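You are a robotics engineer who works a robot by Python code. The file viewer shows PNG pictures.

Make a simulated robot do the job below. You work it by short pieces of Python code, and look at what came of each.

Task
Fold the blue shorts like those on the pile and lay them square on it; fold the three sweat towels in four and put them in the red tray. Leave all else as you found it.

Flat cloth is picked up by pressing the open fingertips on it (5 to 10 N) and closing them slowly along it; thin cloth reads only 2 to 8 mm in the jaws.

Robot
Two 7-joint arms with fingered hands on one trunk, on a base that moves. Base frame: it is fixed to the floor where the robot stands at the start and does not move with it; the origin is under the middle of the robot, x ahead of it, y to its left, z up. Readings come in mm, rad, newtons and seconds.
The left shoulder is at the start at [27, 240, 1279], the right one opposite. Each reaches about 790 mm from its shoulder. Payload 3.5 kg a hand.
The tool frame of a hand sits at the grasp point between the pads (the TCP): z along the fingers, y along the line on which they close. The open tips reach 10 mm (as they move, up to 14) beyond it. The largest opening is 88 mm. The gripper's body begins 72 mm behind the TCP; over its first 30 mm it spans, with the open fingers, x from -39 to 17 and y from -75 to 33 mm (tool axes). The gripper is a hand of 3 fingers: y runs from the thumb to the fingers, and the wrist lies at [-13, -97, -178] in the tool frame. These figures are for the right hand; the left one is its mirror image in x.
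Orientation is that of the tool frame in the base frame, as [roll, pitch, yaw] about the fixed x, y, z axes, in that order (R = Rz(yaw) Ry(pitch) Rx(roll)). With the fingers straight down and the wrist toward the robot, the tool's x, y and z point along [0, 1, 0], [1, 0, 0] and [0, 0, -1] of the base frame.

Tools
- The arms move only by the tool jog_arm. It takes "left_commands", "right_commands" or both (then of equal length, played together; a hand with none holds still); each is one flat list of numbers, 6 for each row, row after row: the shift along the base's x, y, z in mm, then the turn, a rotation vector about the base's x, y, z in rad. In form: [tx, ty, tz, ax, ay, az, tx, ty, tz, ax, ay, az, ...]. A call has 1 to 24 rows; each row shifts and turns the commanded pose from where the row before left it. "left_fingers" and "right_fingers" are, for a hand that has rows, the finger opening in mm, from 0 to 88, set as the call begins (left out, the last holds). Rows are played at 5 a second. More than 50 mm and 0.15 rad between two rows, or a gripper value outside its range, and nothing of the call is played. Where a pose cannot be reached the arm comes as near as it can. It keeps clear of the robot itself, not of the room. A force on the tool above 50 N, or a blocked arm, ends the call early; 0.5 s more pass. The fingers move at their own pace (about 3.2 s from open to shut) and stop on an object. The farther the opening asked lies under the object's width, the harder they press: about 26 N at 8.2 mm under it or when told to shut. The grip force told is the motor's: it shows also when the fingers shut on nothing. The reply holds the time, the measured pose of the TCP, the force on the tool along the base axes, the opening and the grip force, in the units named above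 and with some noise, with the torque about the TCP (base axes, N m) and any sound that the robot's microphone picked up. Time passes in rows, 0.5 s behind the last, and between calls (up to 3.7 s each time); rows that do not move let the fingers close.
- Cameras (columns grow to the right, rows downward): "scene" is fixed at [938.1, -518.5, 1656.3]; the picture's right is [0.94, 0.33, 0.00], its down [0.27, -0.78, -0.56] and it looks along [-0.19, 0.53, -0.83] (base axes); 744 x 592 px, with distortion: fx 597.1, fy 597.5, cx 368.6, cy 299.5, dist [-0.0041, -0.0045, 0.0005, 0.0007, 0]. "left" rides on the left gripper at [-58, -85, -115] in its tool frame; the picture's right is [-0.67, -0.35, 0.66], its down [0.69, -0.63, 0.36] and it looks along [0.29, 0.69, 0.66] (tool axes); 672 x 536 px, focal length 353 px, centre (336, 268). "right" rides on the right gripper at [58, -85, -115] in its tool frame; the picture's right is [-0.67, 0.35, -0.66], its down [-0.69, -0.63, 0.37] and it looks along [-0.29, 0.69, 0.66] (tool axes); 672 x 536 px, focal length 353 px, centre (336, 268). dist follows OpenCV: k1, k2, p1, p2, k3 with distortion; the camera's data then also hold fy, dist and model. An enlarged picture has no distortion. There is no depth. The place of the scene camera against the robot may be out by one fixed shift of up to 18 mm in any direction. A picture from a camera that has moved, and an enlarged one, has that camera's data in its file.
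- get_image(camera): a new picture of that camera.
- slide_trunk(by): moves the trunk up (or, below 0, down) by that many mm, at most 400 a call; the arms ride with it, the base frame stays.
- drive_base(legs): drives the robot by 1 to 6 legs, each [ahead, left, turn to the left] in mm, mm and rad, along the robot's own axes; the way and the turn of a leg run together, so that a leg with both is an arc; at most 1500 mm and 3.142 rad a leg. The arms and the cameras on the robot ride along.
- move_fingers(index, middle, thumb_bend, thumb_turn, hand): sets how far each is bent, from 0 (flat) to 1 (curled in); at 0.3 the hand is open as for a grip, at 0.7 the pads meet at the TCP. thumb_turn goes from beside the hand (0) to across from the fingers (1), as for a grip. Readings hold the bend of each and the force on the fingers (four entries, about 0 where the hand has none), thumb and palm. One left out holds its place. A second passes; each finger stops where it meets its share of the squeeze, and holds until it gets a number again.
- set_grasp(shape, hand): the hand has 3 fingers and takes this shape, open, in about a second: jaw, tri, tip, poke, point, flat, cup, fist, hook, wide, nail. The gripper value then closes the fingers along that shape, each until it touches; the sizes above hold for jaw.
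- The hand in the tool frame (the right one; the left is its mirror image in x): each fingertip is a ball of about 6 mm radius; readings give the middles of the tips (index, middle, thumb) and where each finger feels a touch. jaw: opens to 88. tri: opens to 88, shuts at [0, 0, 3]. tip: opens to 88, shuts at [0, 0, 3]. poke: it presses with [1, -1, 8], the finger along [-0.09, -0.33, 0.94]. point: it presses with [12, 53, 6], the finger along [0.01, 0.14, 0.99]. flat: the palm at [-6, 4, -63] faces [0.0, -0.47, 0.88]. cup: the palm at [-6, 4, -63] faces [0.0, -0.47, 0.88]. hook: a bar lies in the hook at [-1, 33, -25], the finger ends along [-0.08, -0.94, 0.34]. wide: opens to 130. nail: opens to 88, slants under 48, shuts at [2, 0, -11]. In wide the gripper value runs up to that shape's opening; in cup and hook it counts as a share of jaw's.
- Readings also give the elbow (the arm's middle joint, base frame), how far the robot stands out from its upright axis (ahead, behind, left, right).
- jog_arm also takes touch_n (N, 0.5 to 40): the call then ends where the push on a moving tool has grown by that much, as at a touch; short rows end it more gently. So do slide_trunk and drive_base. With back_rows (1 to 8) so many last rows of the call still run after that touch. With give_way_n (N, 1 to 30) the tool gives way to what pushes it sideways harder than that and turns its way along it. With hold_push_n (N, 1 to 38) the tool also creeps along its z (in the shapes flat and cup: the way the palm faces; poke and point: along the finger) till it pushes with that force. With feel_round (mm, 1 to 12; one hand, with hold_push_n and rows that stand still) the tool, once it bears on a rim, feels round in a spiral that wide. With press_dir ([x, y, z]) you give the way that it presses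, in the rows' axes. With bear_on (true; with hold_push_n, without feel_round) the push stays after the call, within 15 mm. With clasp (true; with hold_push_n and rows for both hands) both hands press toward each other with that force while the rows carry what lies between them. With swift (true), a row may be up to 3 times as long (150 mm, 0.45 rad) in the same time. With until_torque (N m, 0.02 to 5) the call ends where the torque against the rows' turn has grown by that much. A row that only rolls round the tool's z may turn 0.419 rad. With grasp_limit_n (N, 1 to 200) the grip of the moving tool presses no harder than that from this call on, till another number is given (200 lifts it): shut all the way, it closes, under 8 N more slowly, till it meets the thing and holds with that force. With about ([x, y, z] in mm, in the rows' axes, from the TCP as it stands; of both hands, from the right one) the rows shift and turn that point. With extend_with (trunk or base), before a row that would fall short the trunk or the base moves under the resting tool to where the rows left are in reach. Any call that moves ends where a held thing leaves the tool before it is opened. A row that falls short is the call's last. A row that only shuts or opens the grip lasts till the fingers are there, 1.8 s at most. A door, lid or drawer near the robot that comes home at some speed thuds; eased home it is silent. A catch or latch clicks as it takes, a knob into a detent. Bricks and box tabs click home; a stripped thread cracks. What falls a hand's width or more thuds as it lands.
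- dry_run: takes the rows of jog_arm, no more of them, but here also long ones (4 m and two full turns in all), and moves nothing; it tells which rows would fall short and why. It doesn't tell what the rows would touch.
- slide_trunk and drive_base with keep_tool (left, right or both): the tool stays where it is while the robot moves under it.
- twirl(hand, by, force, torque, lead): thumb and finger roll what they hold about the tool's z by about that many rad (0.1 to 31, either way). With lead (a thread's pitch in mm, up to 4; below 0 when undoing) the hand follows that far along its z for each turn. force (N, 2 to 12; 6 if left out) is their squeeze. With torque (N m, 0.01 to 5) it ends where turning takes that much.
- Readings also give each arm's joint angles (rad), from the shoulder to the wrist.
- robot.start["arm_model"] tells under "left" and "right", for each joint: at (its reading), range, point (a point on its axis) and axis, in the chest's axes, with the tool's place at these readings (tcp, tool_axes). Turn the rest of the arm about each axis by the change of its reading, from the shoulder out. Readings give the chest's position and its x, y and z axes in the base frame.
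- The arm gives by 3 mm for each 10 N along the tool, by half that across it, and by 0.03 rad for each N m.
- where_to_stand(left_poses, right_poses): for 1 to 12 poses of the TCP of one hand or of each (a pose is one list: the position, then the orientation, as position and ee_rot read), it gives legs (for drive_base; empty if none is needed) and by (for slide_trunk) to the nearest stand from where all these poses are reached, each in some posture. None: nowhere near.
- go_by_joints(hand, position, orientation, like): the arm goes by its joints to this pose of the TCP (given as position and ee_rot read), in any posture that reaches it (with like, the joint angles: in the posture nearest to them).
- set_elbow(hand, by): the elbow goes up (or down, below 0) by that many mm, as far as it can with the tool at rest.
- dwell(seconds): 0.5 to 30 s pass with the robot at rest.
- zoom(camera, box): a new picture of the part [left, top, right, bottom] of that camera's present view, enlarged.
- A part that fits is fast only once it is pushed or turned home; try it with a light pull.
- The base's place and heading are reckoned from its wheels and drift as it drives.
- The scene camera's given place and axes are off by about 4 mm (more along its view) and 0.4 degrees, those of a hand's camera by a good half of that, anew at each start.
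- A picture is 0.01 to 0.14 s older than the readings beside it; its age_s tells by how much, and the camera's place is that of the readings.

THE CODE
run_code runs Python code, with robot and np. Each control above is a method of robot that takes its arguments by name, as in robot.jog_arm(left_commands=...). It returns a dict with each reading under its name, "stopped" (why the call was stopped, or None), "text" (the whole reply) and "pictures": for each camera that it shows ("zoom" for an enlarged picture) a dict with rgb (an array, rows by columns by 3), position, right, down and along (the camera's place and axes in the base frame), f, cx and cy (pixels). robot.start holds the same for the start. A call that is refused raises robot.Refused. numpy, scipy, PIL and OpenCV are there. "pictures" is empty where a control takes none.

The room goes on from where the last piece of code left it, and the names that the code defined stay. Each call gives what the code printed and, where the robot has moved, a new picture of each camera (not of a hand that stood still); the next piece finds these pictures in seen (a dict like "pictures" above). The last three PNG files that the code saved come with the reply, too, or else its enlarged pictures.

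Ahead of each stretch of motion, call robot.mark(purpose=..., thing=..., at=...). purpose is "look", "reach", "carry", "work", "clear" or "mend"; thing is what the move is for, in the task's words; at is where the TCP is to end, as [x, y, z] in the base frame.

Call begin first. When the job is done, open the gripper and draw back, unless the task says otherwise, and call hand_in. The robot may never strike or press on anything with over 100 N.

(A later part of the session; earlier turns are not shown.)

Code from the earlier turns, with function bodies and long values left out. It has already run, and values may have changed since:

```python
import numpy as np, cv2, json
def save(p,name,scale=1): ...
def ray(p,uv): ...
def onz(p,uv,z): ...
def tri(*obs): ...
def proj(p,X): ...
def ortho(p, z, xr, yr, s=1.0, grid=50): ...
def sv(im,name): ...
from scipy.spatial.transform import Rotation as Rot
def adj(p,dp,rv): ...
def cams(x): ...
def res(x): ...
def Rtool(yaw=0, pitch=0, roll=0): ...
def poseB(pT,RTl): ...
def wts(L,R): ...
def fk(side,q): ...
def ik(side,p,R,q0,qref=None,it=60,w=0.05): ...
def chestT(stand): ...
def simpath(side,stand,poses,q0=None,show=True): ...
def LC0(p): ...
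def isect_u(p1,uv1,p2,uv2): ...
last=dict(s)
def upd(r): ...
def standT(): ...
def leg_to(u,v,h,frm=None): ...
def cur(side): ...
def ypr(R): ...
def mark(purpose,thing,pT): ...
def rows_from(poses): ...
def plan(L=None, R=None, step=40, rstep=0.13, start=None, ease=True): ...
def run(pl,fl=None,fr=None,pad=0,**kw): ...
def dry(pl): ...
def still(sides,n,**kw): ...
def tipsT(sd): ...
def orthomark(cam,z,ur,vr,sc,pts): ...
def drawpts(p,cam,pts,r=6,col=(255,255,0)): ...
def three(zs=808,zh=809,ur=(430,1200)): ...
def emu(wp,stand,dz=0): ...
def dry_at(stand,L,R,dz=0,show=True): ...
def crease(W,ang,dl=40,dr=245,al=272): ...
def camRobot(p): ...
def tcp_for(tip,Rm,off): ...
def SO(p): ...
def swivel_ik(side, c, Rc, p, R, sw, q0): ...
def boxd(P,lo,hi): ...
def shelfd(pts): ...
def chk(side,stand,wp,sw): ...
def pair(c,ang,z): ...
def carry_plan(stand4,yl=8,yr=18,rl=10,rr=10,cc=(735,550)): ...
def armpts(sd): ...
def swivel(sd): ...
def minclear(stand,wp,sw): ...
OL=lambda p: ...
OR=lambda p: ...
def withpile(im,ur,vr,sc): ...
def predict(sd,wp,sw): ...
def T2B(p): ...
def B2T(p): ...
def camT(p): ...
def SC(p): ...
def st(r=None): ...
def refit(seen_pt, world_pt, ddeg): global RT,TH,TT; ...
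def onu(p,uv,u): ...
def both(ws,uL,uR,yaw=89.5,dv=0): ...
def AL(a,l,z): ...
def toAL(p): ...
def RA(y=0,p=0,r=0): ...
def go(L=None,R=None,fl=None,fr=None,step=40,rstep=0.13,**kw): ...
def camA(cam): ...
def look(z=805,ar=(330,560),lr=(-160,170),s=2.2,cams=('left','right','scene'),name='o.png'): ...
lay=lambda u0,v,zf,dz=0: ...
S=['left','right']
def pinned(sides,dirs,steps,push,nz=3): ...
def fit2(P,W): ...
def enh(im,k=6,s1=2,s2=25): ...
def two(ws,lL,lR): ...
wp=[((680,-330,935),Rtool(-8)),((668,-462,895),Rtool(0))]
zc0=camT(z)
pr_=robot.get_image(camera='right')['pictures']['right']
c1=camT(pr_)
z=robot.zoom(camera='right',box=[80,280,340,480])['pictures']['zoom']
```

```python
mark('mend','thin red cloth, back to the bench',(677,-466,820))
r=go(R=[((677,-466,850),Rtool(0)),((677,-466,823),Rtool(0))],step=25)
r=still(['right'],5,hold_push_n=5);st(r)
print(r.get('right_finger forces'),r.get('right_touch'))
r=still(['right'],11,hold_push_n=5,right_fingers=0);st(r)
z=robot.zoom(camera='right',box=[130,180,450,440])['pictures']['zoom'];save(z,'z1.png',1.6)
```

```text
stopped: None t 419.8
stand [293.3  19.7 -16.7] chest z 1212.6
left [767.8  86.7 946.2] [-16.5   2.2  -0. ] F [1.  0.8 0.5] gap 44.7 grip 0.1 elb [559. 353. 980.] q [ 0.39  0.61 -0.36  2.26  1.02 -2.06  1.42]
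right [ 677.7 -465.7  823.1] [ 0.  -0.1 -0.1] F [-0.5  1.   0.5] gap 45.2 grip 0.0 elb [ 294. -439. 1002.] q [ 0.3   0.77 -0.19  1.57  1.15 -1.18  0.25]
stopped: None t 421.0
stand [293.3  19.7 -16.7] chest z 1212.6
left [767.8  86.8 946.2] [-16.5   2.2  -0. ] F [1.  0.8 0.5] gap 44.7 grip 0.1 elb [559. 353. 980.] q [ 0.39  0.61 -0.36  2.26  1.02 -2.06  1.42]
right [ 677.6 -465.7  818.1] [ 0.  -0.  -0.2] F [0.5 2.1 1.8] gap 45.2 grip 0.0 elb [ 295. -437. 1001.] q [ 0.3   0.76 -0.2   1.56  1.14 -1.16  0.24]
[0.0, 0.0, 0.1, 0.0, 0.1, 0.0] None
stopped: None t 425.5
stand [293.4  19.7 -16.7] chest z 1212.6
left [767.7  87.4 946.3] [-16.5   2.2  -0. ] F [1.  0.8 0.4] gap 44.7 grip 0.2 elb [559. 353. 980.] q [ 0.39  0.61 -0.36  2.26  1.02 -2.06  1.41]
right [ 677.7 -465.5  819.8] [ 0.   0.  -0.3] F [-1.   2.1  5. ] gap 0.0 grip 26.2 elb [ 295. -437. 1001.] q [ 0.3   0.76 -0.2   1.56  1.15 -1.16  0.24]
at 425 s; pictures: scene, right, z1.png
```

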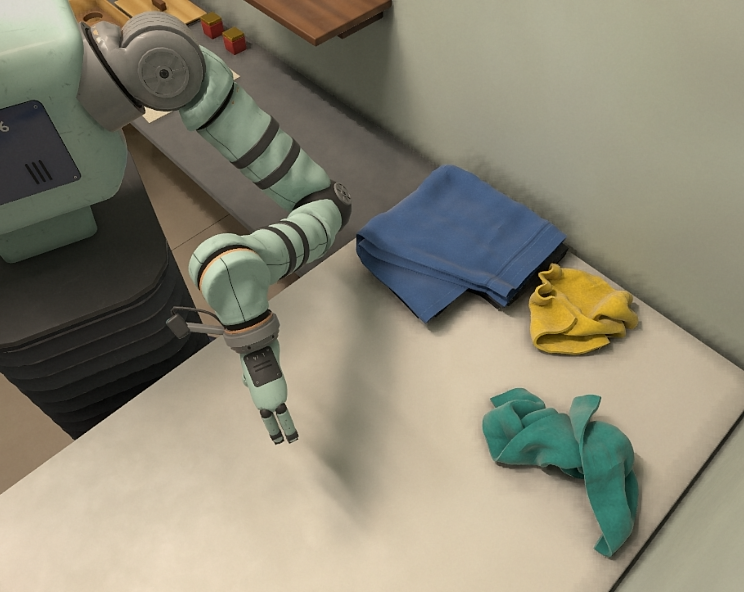

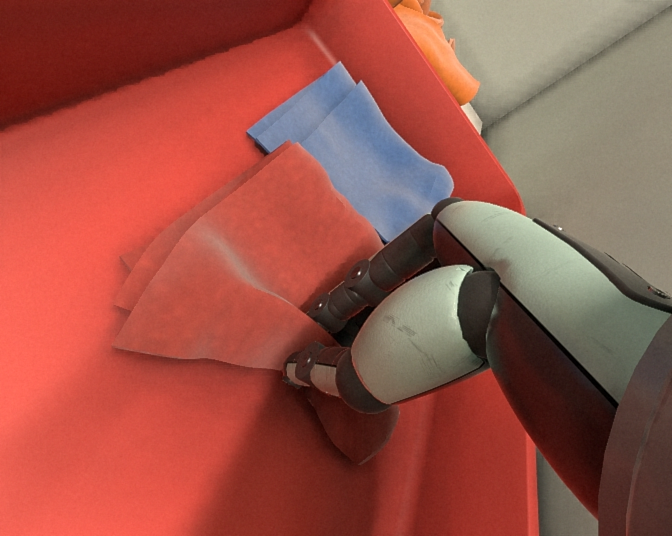

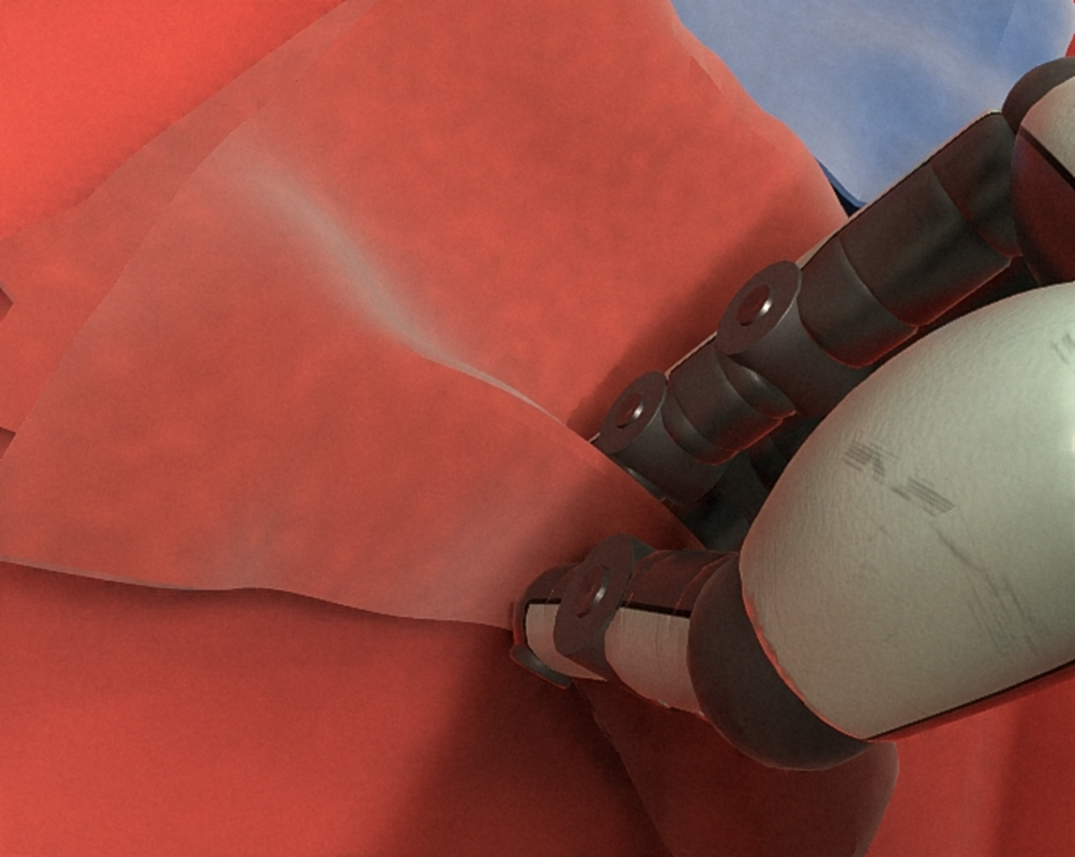

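```python
mark('mend','thin red cloth, back to the bench',(700,-455,960))
r=go(R=[((682,-464,860),Rtool(0)),((700,-455,960),Rtool(0))],step=30)
```

```text
stopped: None t 427.2
stand [293.3  19.7 -16.7] chest z 1213.1
left [767.7  86.7 946.2] [-16.5   2.2  -0. ] F [ 1.3 -0.   0.1] gap 44.7 grip 0.0 elb [557. 353. 980.] q [ 0.38  0.61 -0.36  2.26  1.02 -2.06  1.41]
right [ 699.6 -455.6  957.7] [ 0.  -0.1 -0.2] F [ 0.5  1.5 -0.6] gap 0.0 grip 26.6 elb [ 325. -475. 1056.] q [ 0.48  0.92 -0.17  1.75  1.39 -1.51  0.56]
at 428 s; pictures: scene, right
```

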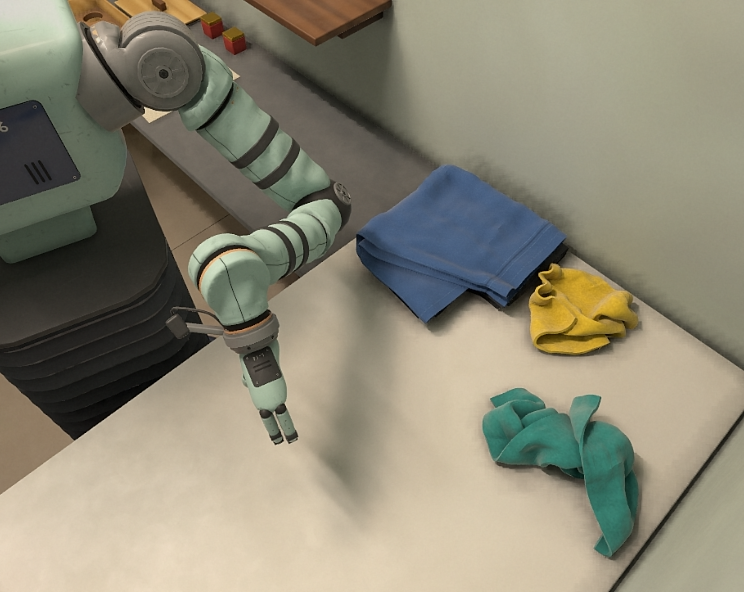

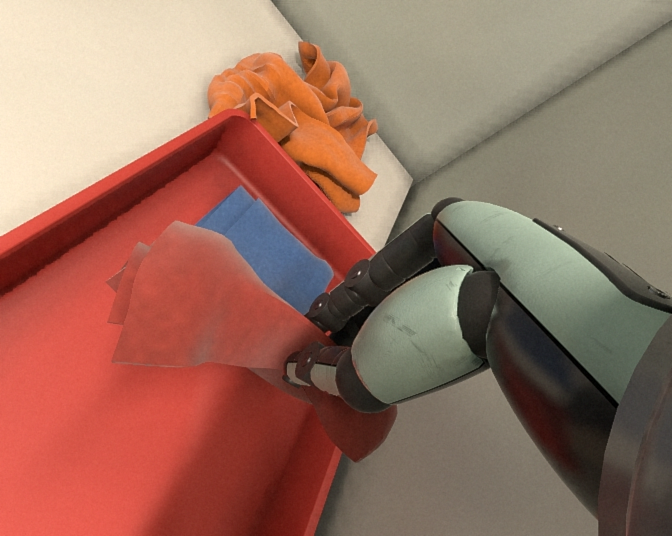

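```python
z=robot.zoom(camera='right',box=[80,190,420,480])['pictures']['zoom'];save(z,'z1.png',1.8)
pl_=robot.get_image(camera='left')['pictures']['left'];print(proj(camT(pl_),cur('right')[0]))
```

```text
[ 2452.34869841 -2299.29127858]
at 428 s; pictures: z1.png
```

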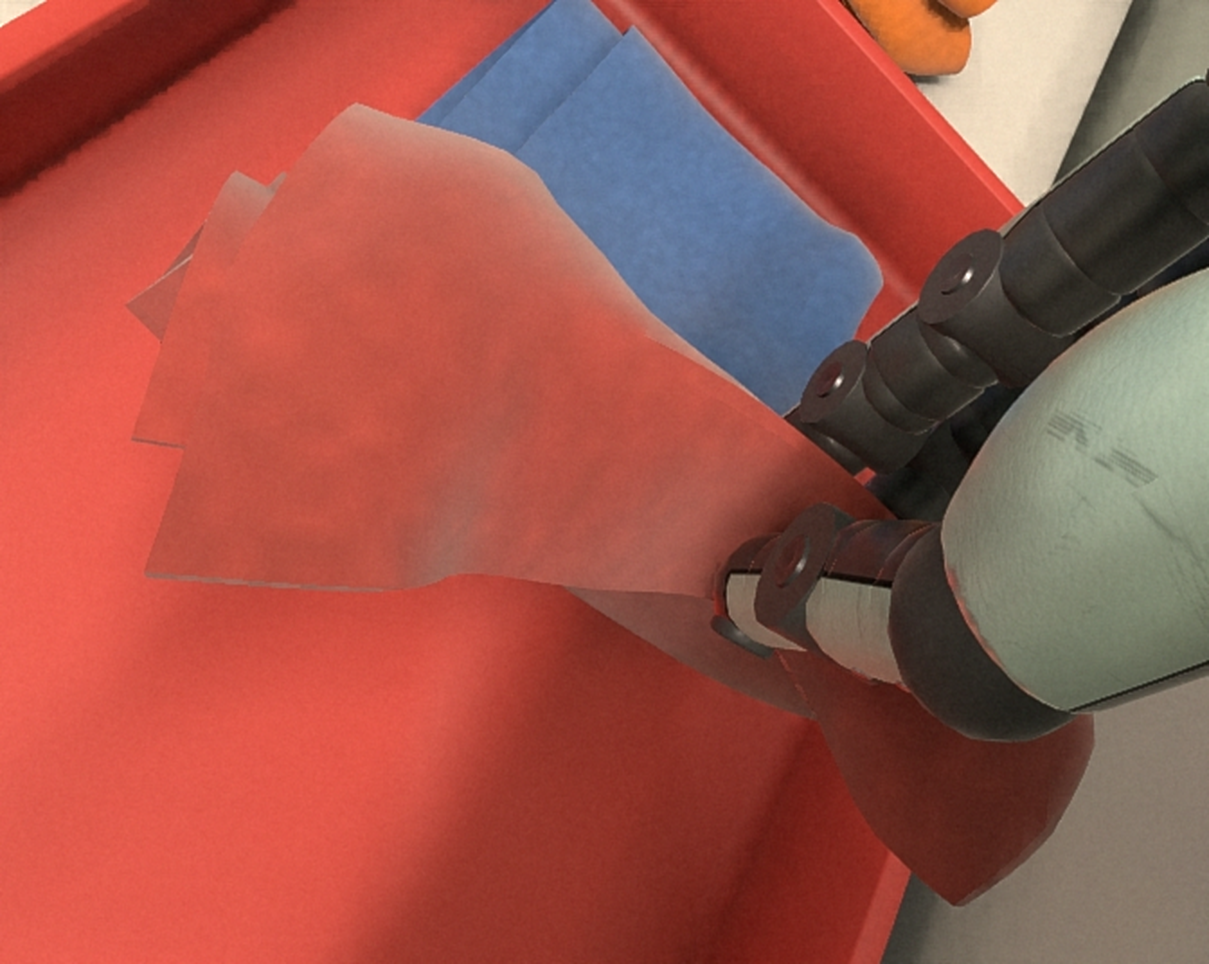

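```python
wp=[((705,-420,1040),Rtool(0)),((690,-300,1075),Rtool(5)),(AL(400,-110,1075),RA(30))]
predict('right',wp,swivel('right'))
mark('mend','thin red cloth, back to the bench',wp[-1][0])
r=go(R=wp,step=40)
cs=SC(robot.get_image(camera='scene')['pictures']['scene']);print(proj(cs,cur('right')[0]))
```

```text
right [ 705 -420 1040] e 0 sw 55 E [ 355. -489. 1094.] W [ 608. -433. 1218.] shelf 789
right [ 690 -300 1075] e 0 sw 55 E [ 404. -470. 1098.] W [ 595. -321. 1253.] shelf 789
right [ 645. -201. 1075.] e 0 sw 55 E [ 441. -440. 1085.] W [ 554. -235. 1253.] shelf 789
stopped: None t 430.8
stand [293.3  19.7 -16.7] chest z 1211.7
left [768.   87.3 946.1] [-16.5   2.2  -0. ] F [-0.  -0.6 -0.5] gap 44.7 grip 0.1 elb [559. 353. 979.] q [ 0.39  0.61 -0.36  2.26  1.02 -2.07  1.42]
right [ 644.7 -200.8 1074.8] [13.2  0.1  0.2] F [-0.  -0.1  0.3] gap 0.0 grip 26.6 elb [ 433. -466. 1129.] q [ 0.98  0.9  -0.59  2.36  1.68 -1.98  1.5 ]
[-41.87345388 469.28078013]
at 431 s; pictures: scene, right
```

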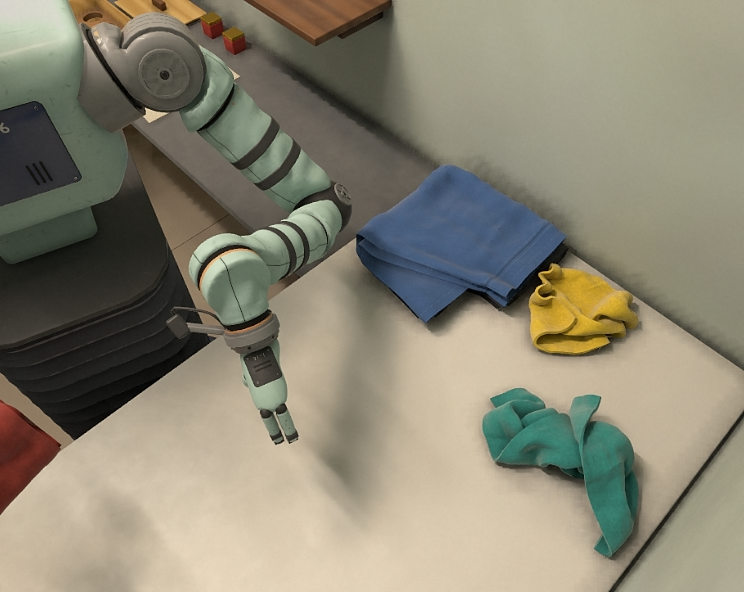

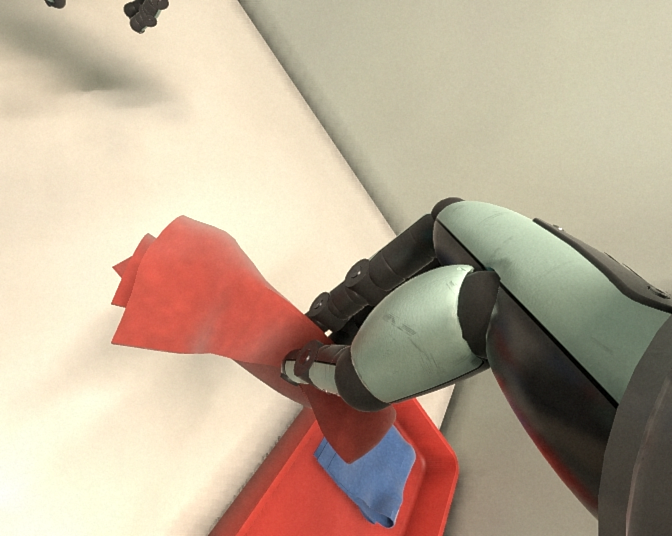

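```python
def sweep(leg):
    u0,v0,h0=standT();out={}
    for sd in S:
        p,R=cur(sd);pts=[*armpts(sd),p,p+R@np.array([0,62,0]),p+R@np.array([0,45,-100])]
        pa=np.array([toAL(x) for x in pts]);best=1e9
        for s in np.linspace(0,1,41):
            th=leg[2]*s;d=np.array(leg[:2])*s
            if abs(th)>1e-6:d=np.array([[np.sin(th),-(1-np.cos(th))],[1-np.cos(th),np.sin(th)]])/th@d
            a=np.radians(h0);b=np.array([u0,v0])+np.array([[np.cos(a),-np.sin(a)],[np.sin(a),np.cos(a)]])@d
            Rz=Rot.from_euler('z',a+th).as_matrix();w=pa@Rz.T+[*b,0]
            dd=np.hypot(np.maximum(w[:,0]-330,0),np.maximum(553-w[:,1],0));i=dd.argmin()
            if dd[i]<best:best=dd[i];out[sd]=(round(best),i,w[i].round(),s)
    return out
leg=leg_to(102,18,90);print(leg,sweep(leg))
```

```text
[-179.3445461882503, 130.95964144026087, 1.8624283790164193] {'left': (0, np.int64(9), array([ 322.,  558., 1048.]), np.float64(0.625)), 'right': (81, np.int64(8), array([ 206.,  472., 1075.]), np.float64(0.9750000000000001))}
at 431 s; pictures: none, as the robot has not moved
```

```python
mark('mend','thin red cloth, back to the bench',(190,410,985))
r=go(L=[(AL(365,170,930),RA(0))],R=[(AL(390,-90,985),RA(0))])
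leg=leg_to(102,18,90);sw_=sweep(leg);print(sw_)
if sw_['left'][0]>45:
    r=robot.drive_base(legs=[leg]);st(r)
```

```text
stopped: None t 432.6
stand [293.3  19.7 -16.7] chest z 1212.6
left [692.   76.8 930.6] [-17.   -0.    0.1] F [-0.4 -0.3 -0.8] gap 44.7 grip 0.0 elb [519. 345. 954.] q [ 0.27  0.53 -0.47  2.44  0.99 -2.26  1.58]
right [ 640.8 -178.7  984.5] [-16.6   0.    0.1] F [ 1.   1.1 -0.1] gap 0.0 grip 26.1 elb [ 460. -430. 1098.] q [ 0.99  0.75 -1.    2.35  1.44 -2.32  2.34]
{'left': (41, np.int64(8), array([211., 512., 931.]), np.float64(0.7250000000000001)), 'right': (83, np.int64(8), array([192., 470., 985.]), np.float64(1.0))}
at 433 s; pictures: scene, right, left
```

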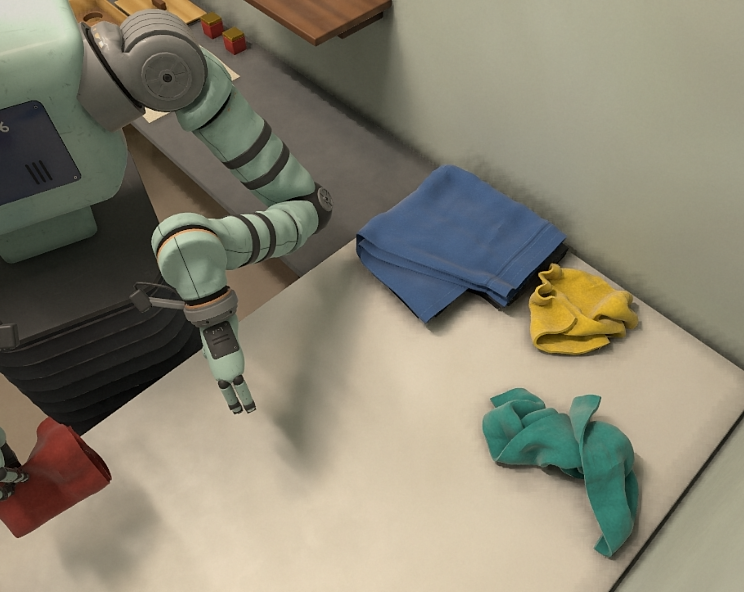

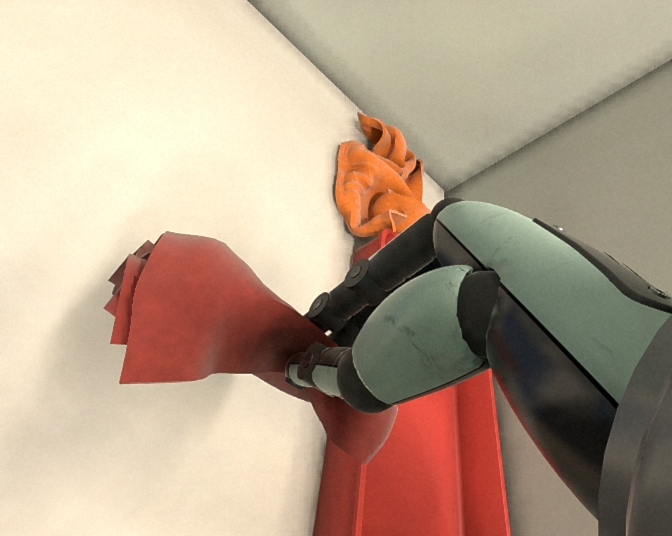

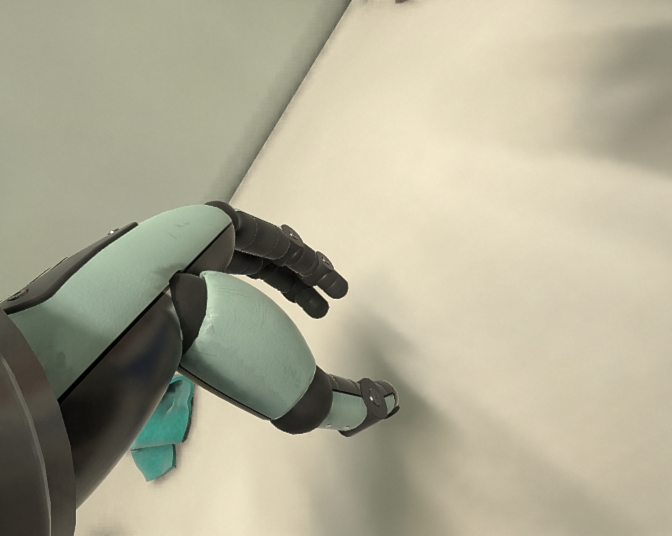

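```python
z=robot.zoom(camera='scene',box=[0,405,150,550])['pictures']['zoom'];save(z,'z1.png',1.4)
z2=robot.zoom(camera='right',box=[80,210,420,480])['pictures']['zoom'];save(z2,'z2.png',1.6)
```

```text
at 433 s; pictures: z1.png, z2.png
```

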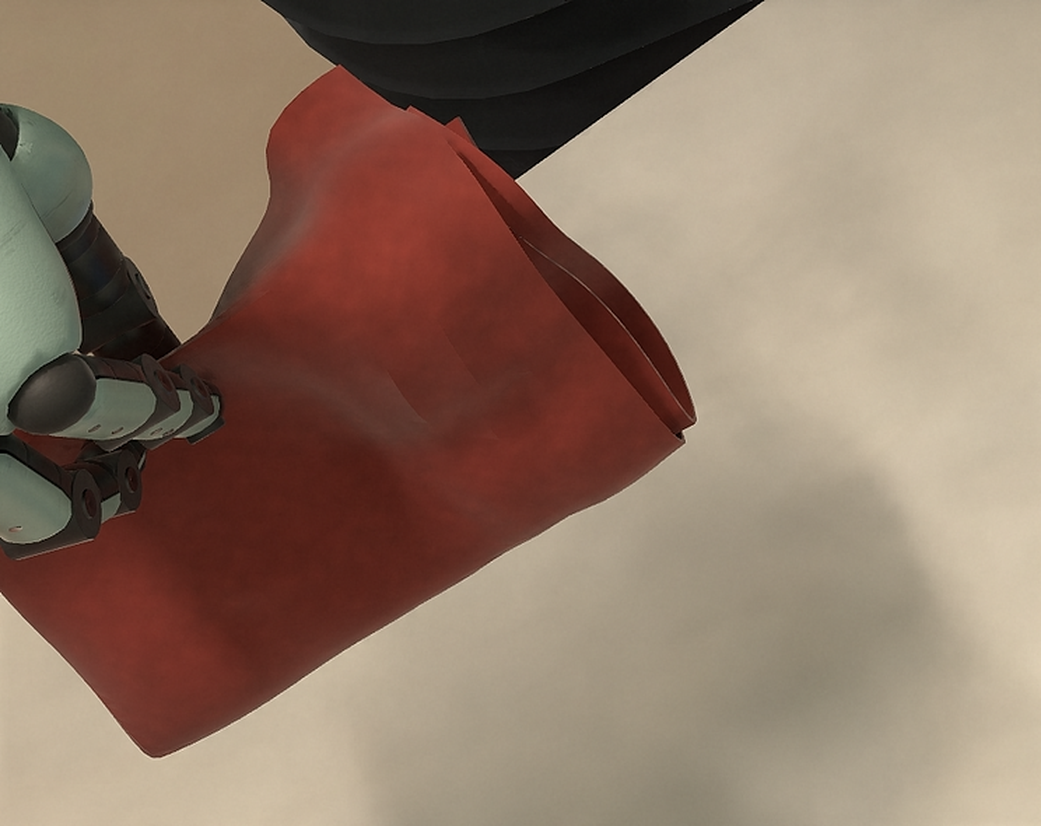

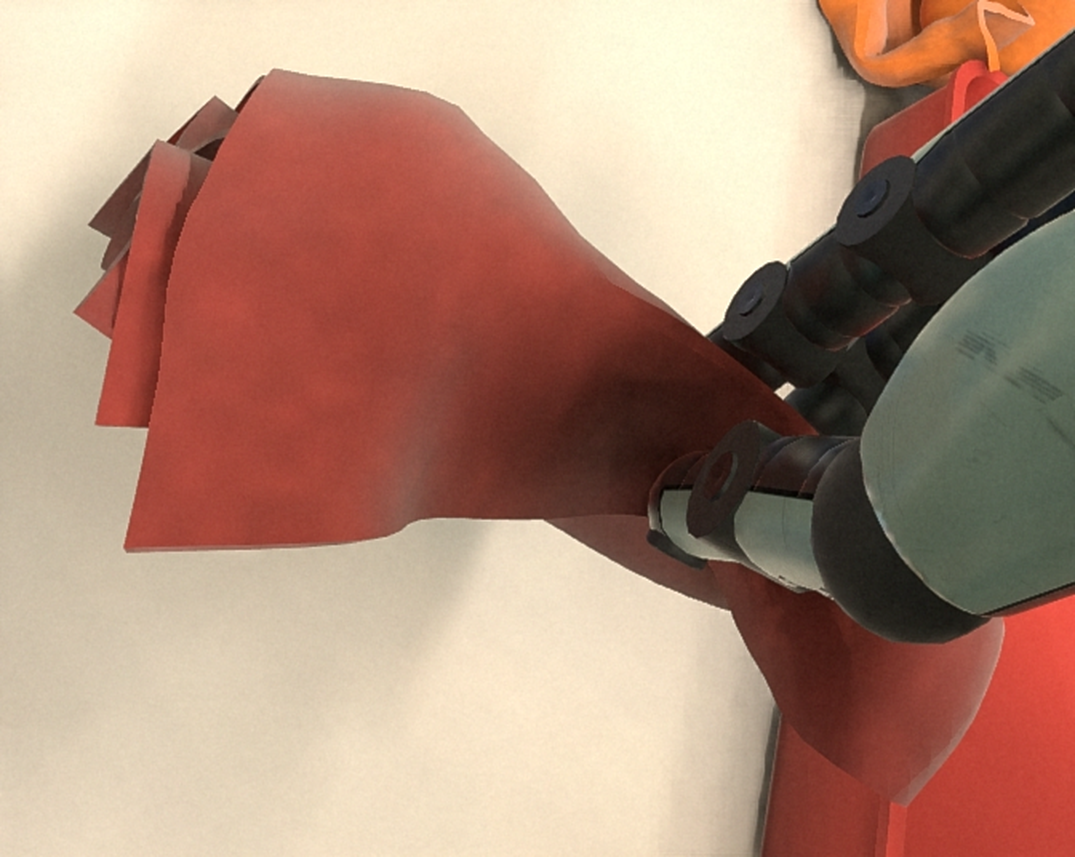

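```python
mark('mend','thin red cloth, back to the bench',(192,408,985))
r=robot.drive_base(legs=[leg_to(102,18,88)]);st(r)
```

```text
stopped: None t 437.5
stand [107.2  20.5  86.6] chest z 1212.6
left [-39.8 391.8 930. ] [86.4 -0.   0. ] F [ 0.5  1.  -0.9] gap 44.7 grip 0.0 elb [-260.  161.  955.] q [ 0.27  0.53 -0.47  2.44  0.99 -2.26  1.58]
right [221.2 401.1 984.5] [86.8 -0.1  0.1] F [-0.8 -0.2 -0.3] gap 0.0 grip 25.9 elb [ 509.  283. 1098.] q [ 0.99  0.75 -1.    2.35  1.44 -2.32  2.33]
at 438 s; pictures: scene, right, left
```

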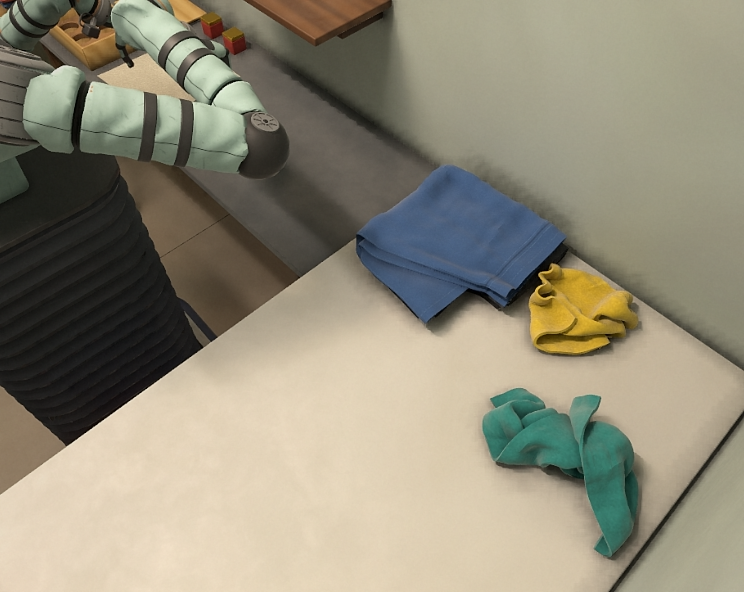

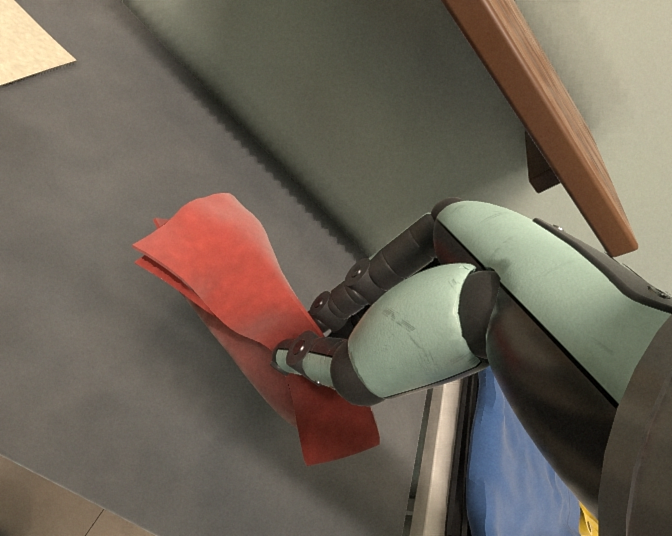

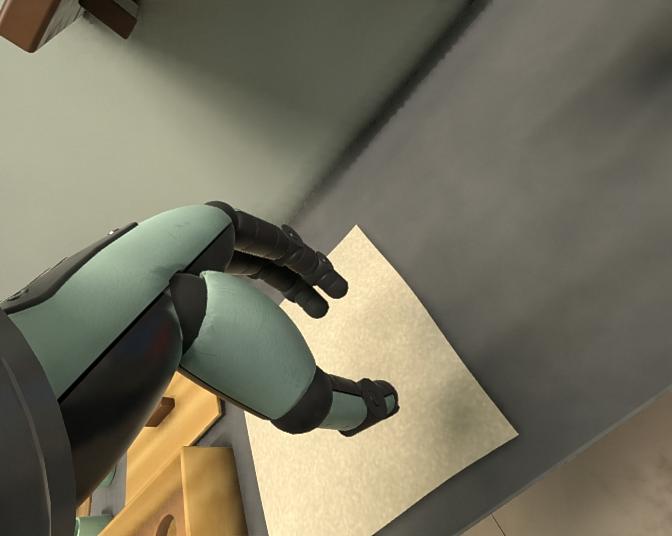

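```python
ZB=781.
cl=camT(seen['left']);cr=camT(seen['right'])
P=[onz(cl,(357,225),ZB+1),onz(cl,(518,434),ZB+1),onz(cr,(76,61),ZB+1)];print(np.round(P,1))
f=fit2(P,[(-43.5,607),(-46,352),(-43.5,607)]);refit(*f);st()
z2=robot.zoom(camera='right',box=[100,180,430,480])['pictures']['zoom'];save(z2,'z2.png',1.6)
```

```text
[[-33.3 608.1 782. ]
 [-43.2 355.9 782. ]
 [-34.7 606.2 782. ]]
ddeg -1.53 res [[0.7, -0.2], [0.1, 2.4], [-0.8, -2.1]]
stand [113.3  23.1  88.1] chest z 1212.6
left [-43.6 390.3 930. ] [88. -0.  0.] F [ 0.5  1.  -0.9] gap 44.7 grip 0.0 elb [-258.  154.  955.] q [ 0.27  0.53 -0.47  2.44  0.99 -2.26  1.58]
right [217.1 406.6 984.5] [88.4 -0.1  0.1] F [-0.8 -0.2 -0.3] gap 0.0 grip 25.9 elb [ 507.  296. 1098.] q [ 0.99  0.75 -1.    2.35  1.44 -2.32  2.33]
at 438 s; pictures: z2.png
```

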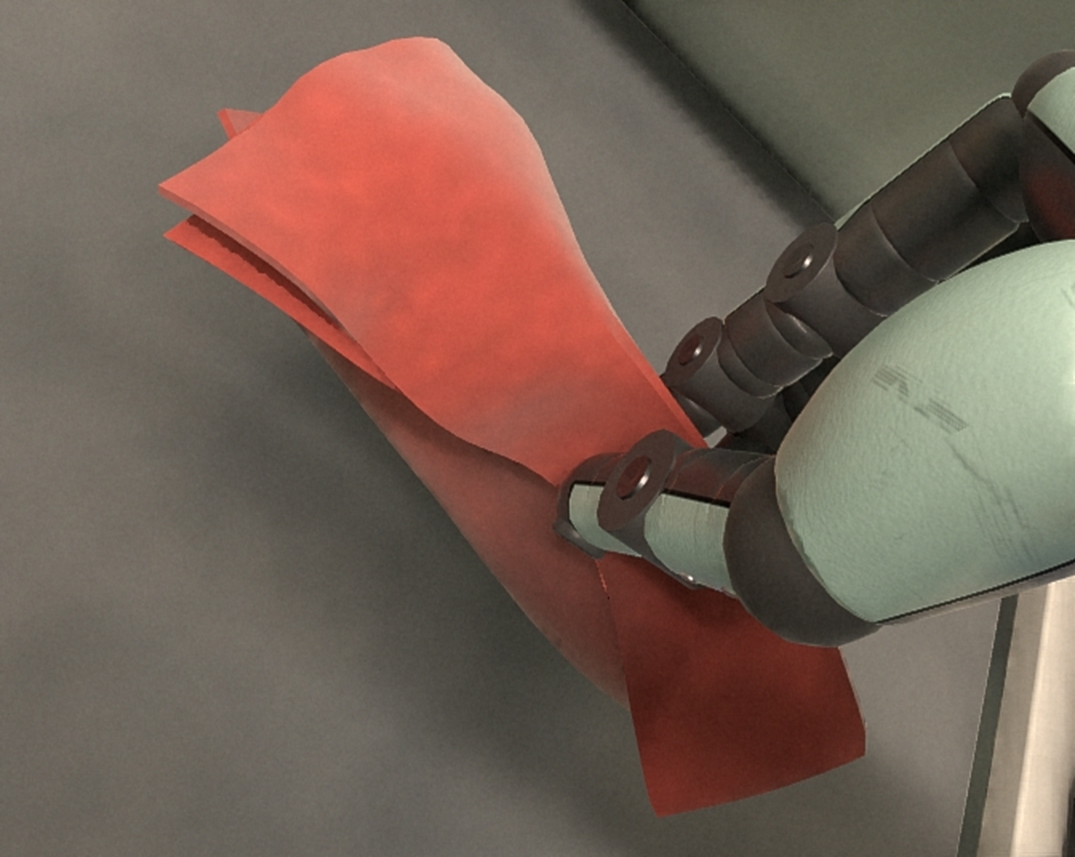

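```python
cs=SC(seen['scene']);print(proj(cs,np.array([[217,420,984],[217,420,880],[217,420,785],[140,420,785],[260,420,785]])).round())
z=robot.zoom(camera='scene',box=[130,60,300,220])['pictures']['zoom'];save(z,'z1.png',1.4)
print(swivel('right'), last['right_fingertips'])
cr=camT(seen['right']);print(proj(cr,np.array([[217,407,z_] for z_ in(984,930,880,830,781)]+[[140,407,781],[260,407,781]])).round())
```

```text
[[227.  89.]
 [237. 134.]
 [245. 170.]
 [223. 152.]
 [257. 180.]]
69.2159747734114 [[5.6, 2.1, 3.4], [-9.1, -1.9, 3.8], [5.9, -14.0, 2.7]]
[[320. 332.]
 [257. 357.]
 [217. 373.]
 [187. 385.]
 [164. 394.]
 [ 79. 336.]
 [206. 422.]]
at 438 s; pictures: z1.png
```

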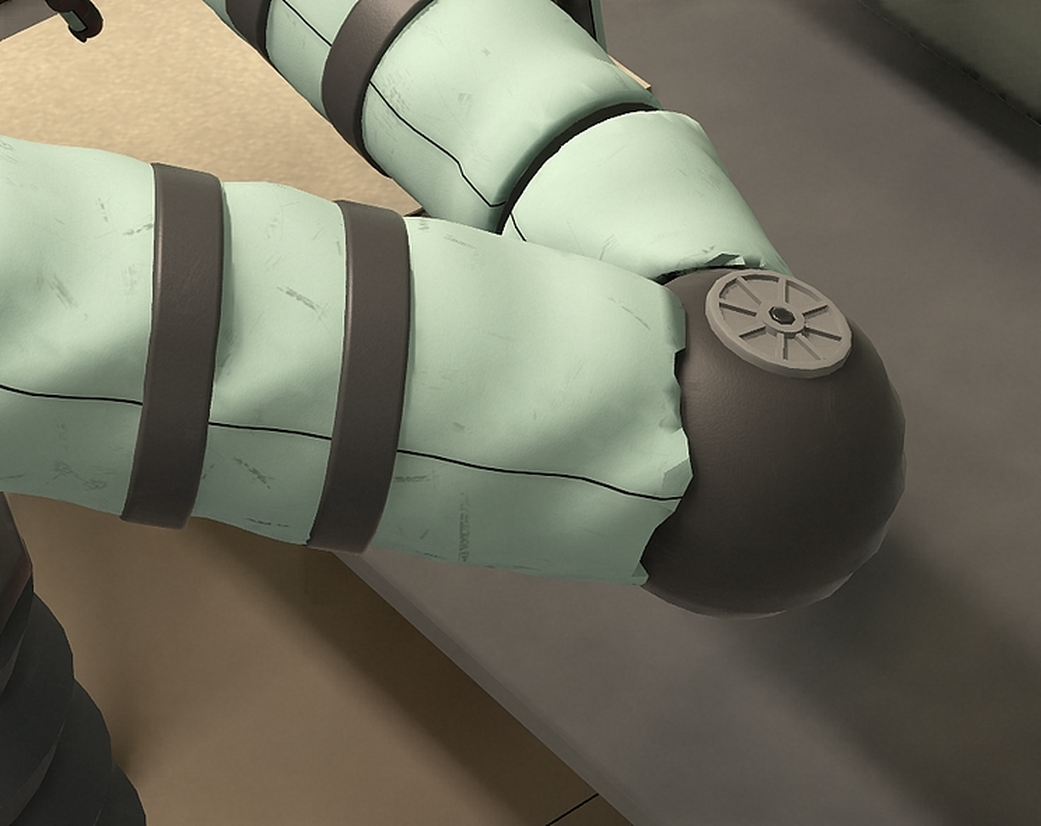

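```python
def onv(cam,uv,v):
    o,d=ray(cam,uv);return o+d*(v-o[1])/d[1]
for uv in[(187,298),(240,372),(296,423),(134,245),(135,262),(155,219),(220,194),(307,465),(380,443)]:
    print(uv,[onv(cr,uv,v).round() for v in(395,420,445)])
mark('mend','thin red cloth, back to the bench',(150,455,905))
r=go(R=[((150,455,905),RA(0))])
```

```text
(187, 298) [array([168., 395., 957.]), array([171., 420., 908.]), array([175., 445., 858.])]
(240, 372) [array([213., 395., 930.]), array([233., 420., 872.]), array([252., 445., 813.])]
(296, 423) [array([260., 395., 921.]), array([296., 420., 859.]), array([332., 445., 797.])]
(134, 245) [array([139., 395., 964.]), array([134., 420., 917.]), array([128., 445., 870.])]
(135, 262) [array([143., 395., 954.]), array([139., 420., 903.]), array([134., 445., 853.])]
(155, 219) [array([140., 395., 987.]), array([135., 420., 948.]), array([129., 445., 909.])]
(220, 194) [array([ 151.,  395., 1019.]), array([149., 420., 991.]), array([147., 445., 963.])]
(307, 465) [array([309., 395., 875.]), array([361., 420., 797.]), array([413., 445., 719.])]
(380, 443) [array([286., 395., 963.]), array([330., 420., 916.]), array([375., 445., 869.])]
stopped: None t 438.7
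stand [113.3  23.2  88.1] chest z 1212.6
left [-43.6 389.9 930.1] [88. -0.  0.] F [ 0.3  1.4 -0.9] gap 44.7 grip 0.0 elb [-258.  154.  955.] q [ 0.26  0.53 -0.47  2.44  0.99 -2.26  1.58]
right [149.6 454.  904.9] [88.2 -0.1  0. ] F [-1.3 -1.4  0.4] gap 0.0 grip 26.0 elb [ 441.  303. 1052.] q [ 0.95  0.49 -1.12  1.96  1.05 -2.04  2.1 ]
at 439 s; pictures: scene, right
```

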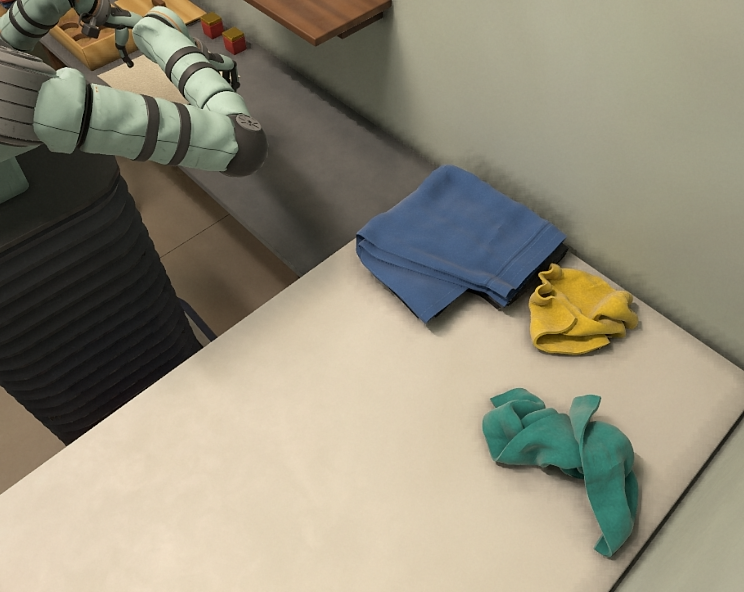

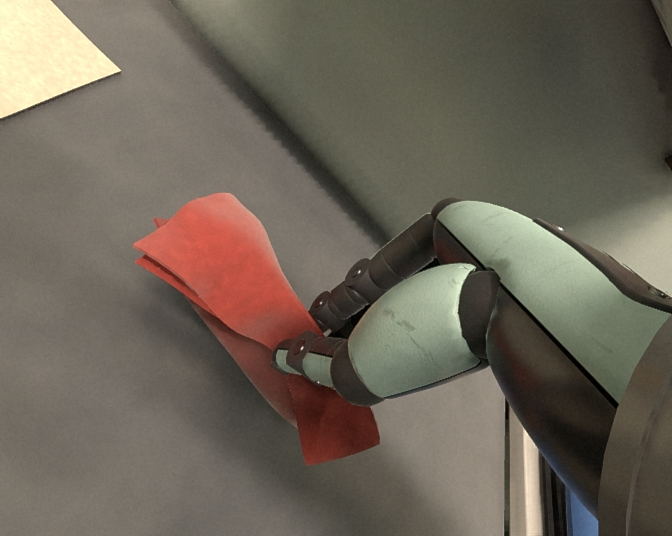

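```python
mark('mend','thin red cloth, laid on the bench',(150,395,799))
r=go(R=[((150,462,875),RA(0)),((150,448,843),RA(0)),((150,422,815),RA(0)),((150,395,799),RA(0))],step=25)
r=still(['right'],7,right_fingers=45);st(r)
z2=robot.zoom(camera='right',box=[60,100,480,480])['pictures']['zoom'];save(z2,'z2.png',1.6)
```

```text
stopped: None t 440.7
stand [113.3  23.2  88.1] chest z 1212.7
left [-43.6 390.1 930. ] [88. -0.  0.] F [ 0.3  1.3 -0.2] gap 44.7 grip 0.0 elb [-258.  154.  955.] q [ 0.27  0.53 -0.47  2.44  0.99 -2.26  1.58]
right [150.4 395.4 799.5] [87.7 -0.   0. ] F [-0.2  0.8  1.6] gap 0.0 grip 26.2 elb [ 444.  259. 1003.] q [ 0.77  0.46 -1.33  1.91  0.71 -1.88  2.16]
stopped: None t 443.0
stand [113.3  23.1  88.1] chest z 1212.6
left [-43.5 389.9 930.1] [88. -0.  0.] F [ 0.3  1.3 -0.2] gap 44.7 grip 0.1 elb [-258.  154.  955.] q [ 0.27  0.53 -0.47  2.44  0.99 -2.26  1.58]
right [150.5 395.2 799.3] [87.7 -0.1  0. ] F [ 0.2 -0.1  0.4] gap 44.4 grip 0.0 elb [ 444.  259. 1003.] q [ 0.77  0.46 -1.33  1.91  0.71 -1.88  2.16]
at 443 s; pictures: scene, right, z2.png
```

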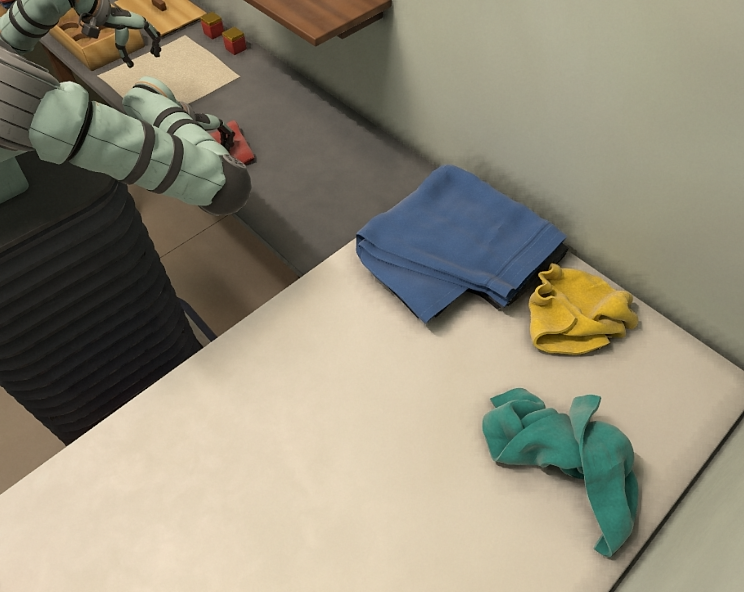

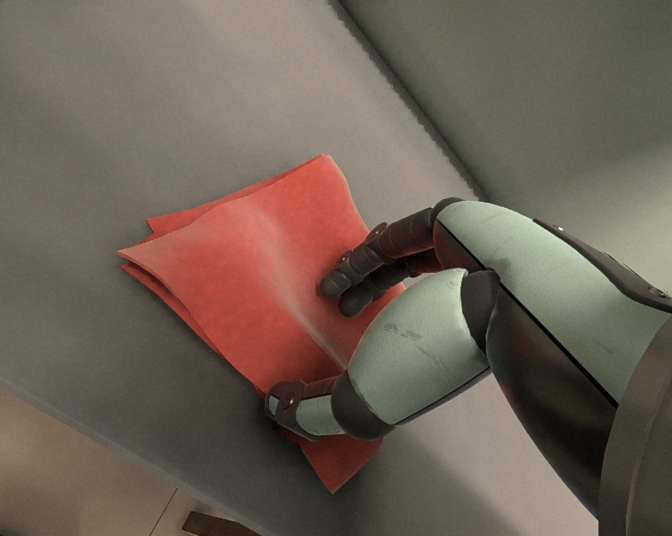

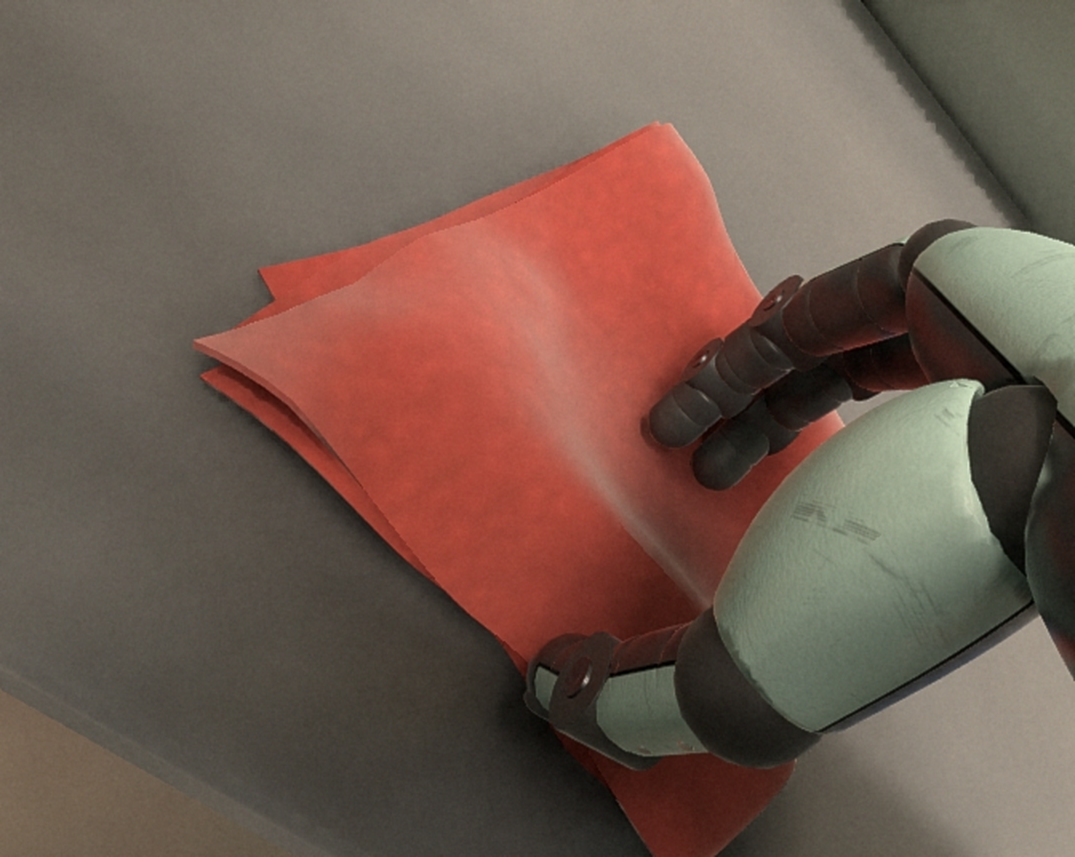

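```python
mark('mend','thin red cloth, to unfold it',(150,400,850))
r=go(L=[((-35,392,925),RA(0)),((60,396,895),RA(0)),((150,400,850),RA(0))],R=[((165,395,850),RA(0)),((280,405,890),RA(0)),((370,420,900),RA(0))],fl=45,fr=30)
pl_=robot.get_image(camera='left')['pictures']['left'];cl=camT(pl_)
z2=robot.zoom(camera='left',box=[230,180,560,480])['pictures']['zoom'];save(z2,'z2.png',1.6)
look(z=790,ar=(300,500),lr=(-130,90),s=2.6,cams=('left','scene'))
```

```text
stopped: None t 445.8
stand [113.3  23.2  88.1] chest z 1213.4
left [149.7 400.  850.5] [88.  -0.   0.1] F [1.1 1.3 0. ] gap 44.7 grip 0.0 elb [-123.  204.  942.] q [ 0.49  0.13 -0.94  1.89  0.55 -2.09  1.76]
right [370.4 419.9 900.1] [88.2  0.   0. ] F [-1.2 -0.4  0.9] gap 29.6 grip 0.1 elb [ 623.  181. 1140.] q [ 0.68  1.26 -1.02  2.29  0.89 -1.42  1.75]
at 446 s; pictures: scene, right, left, z2.png, o.png
```

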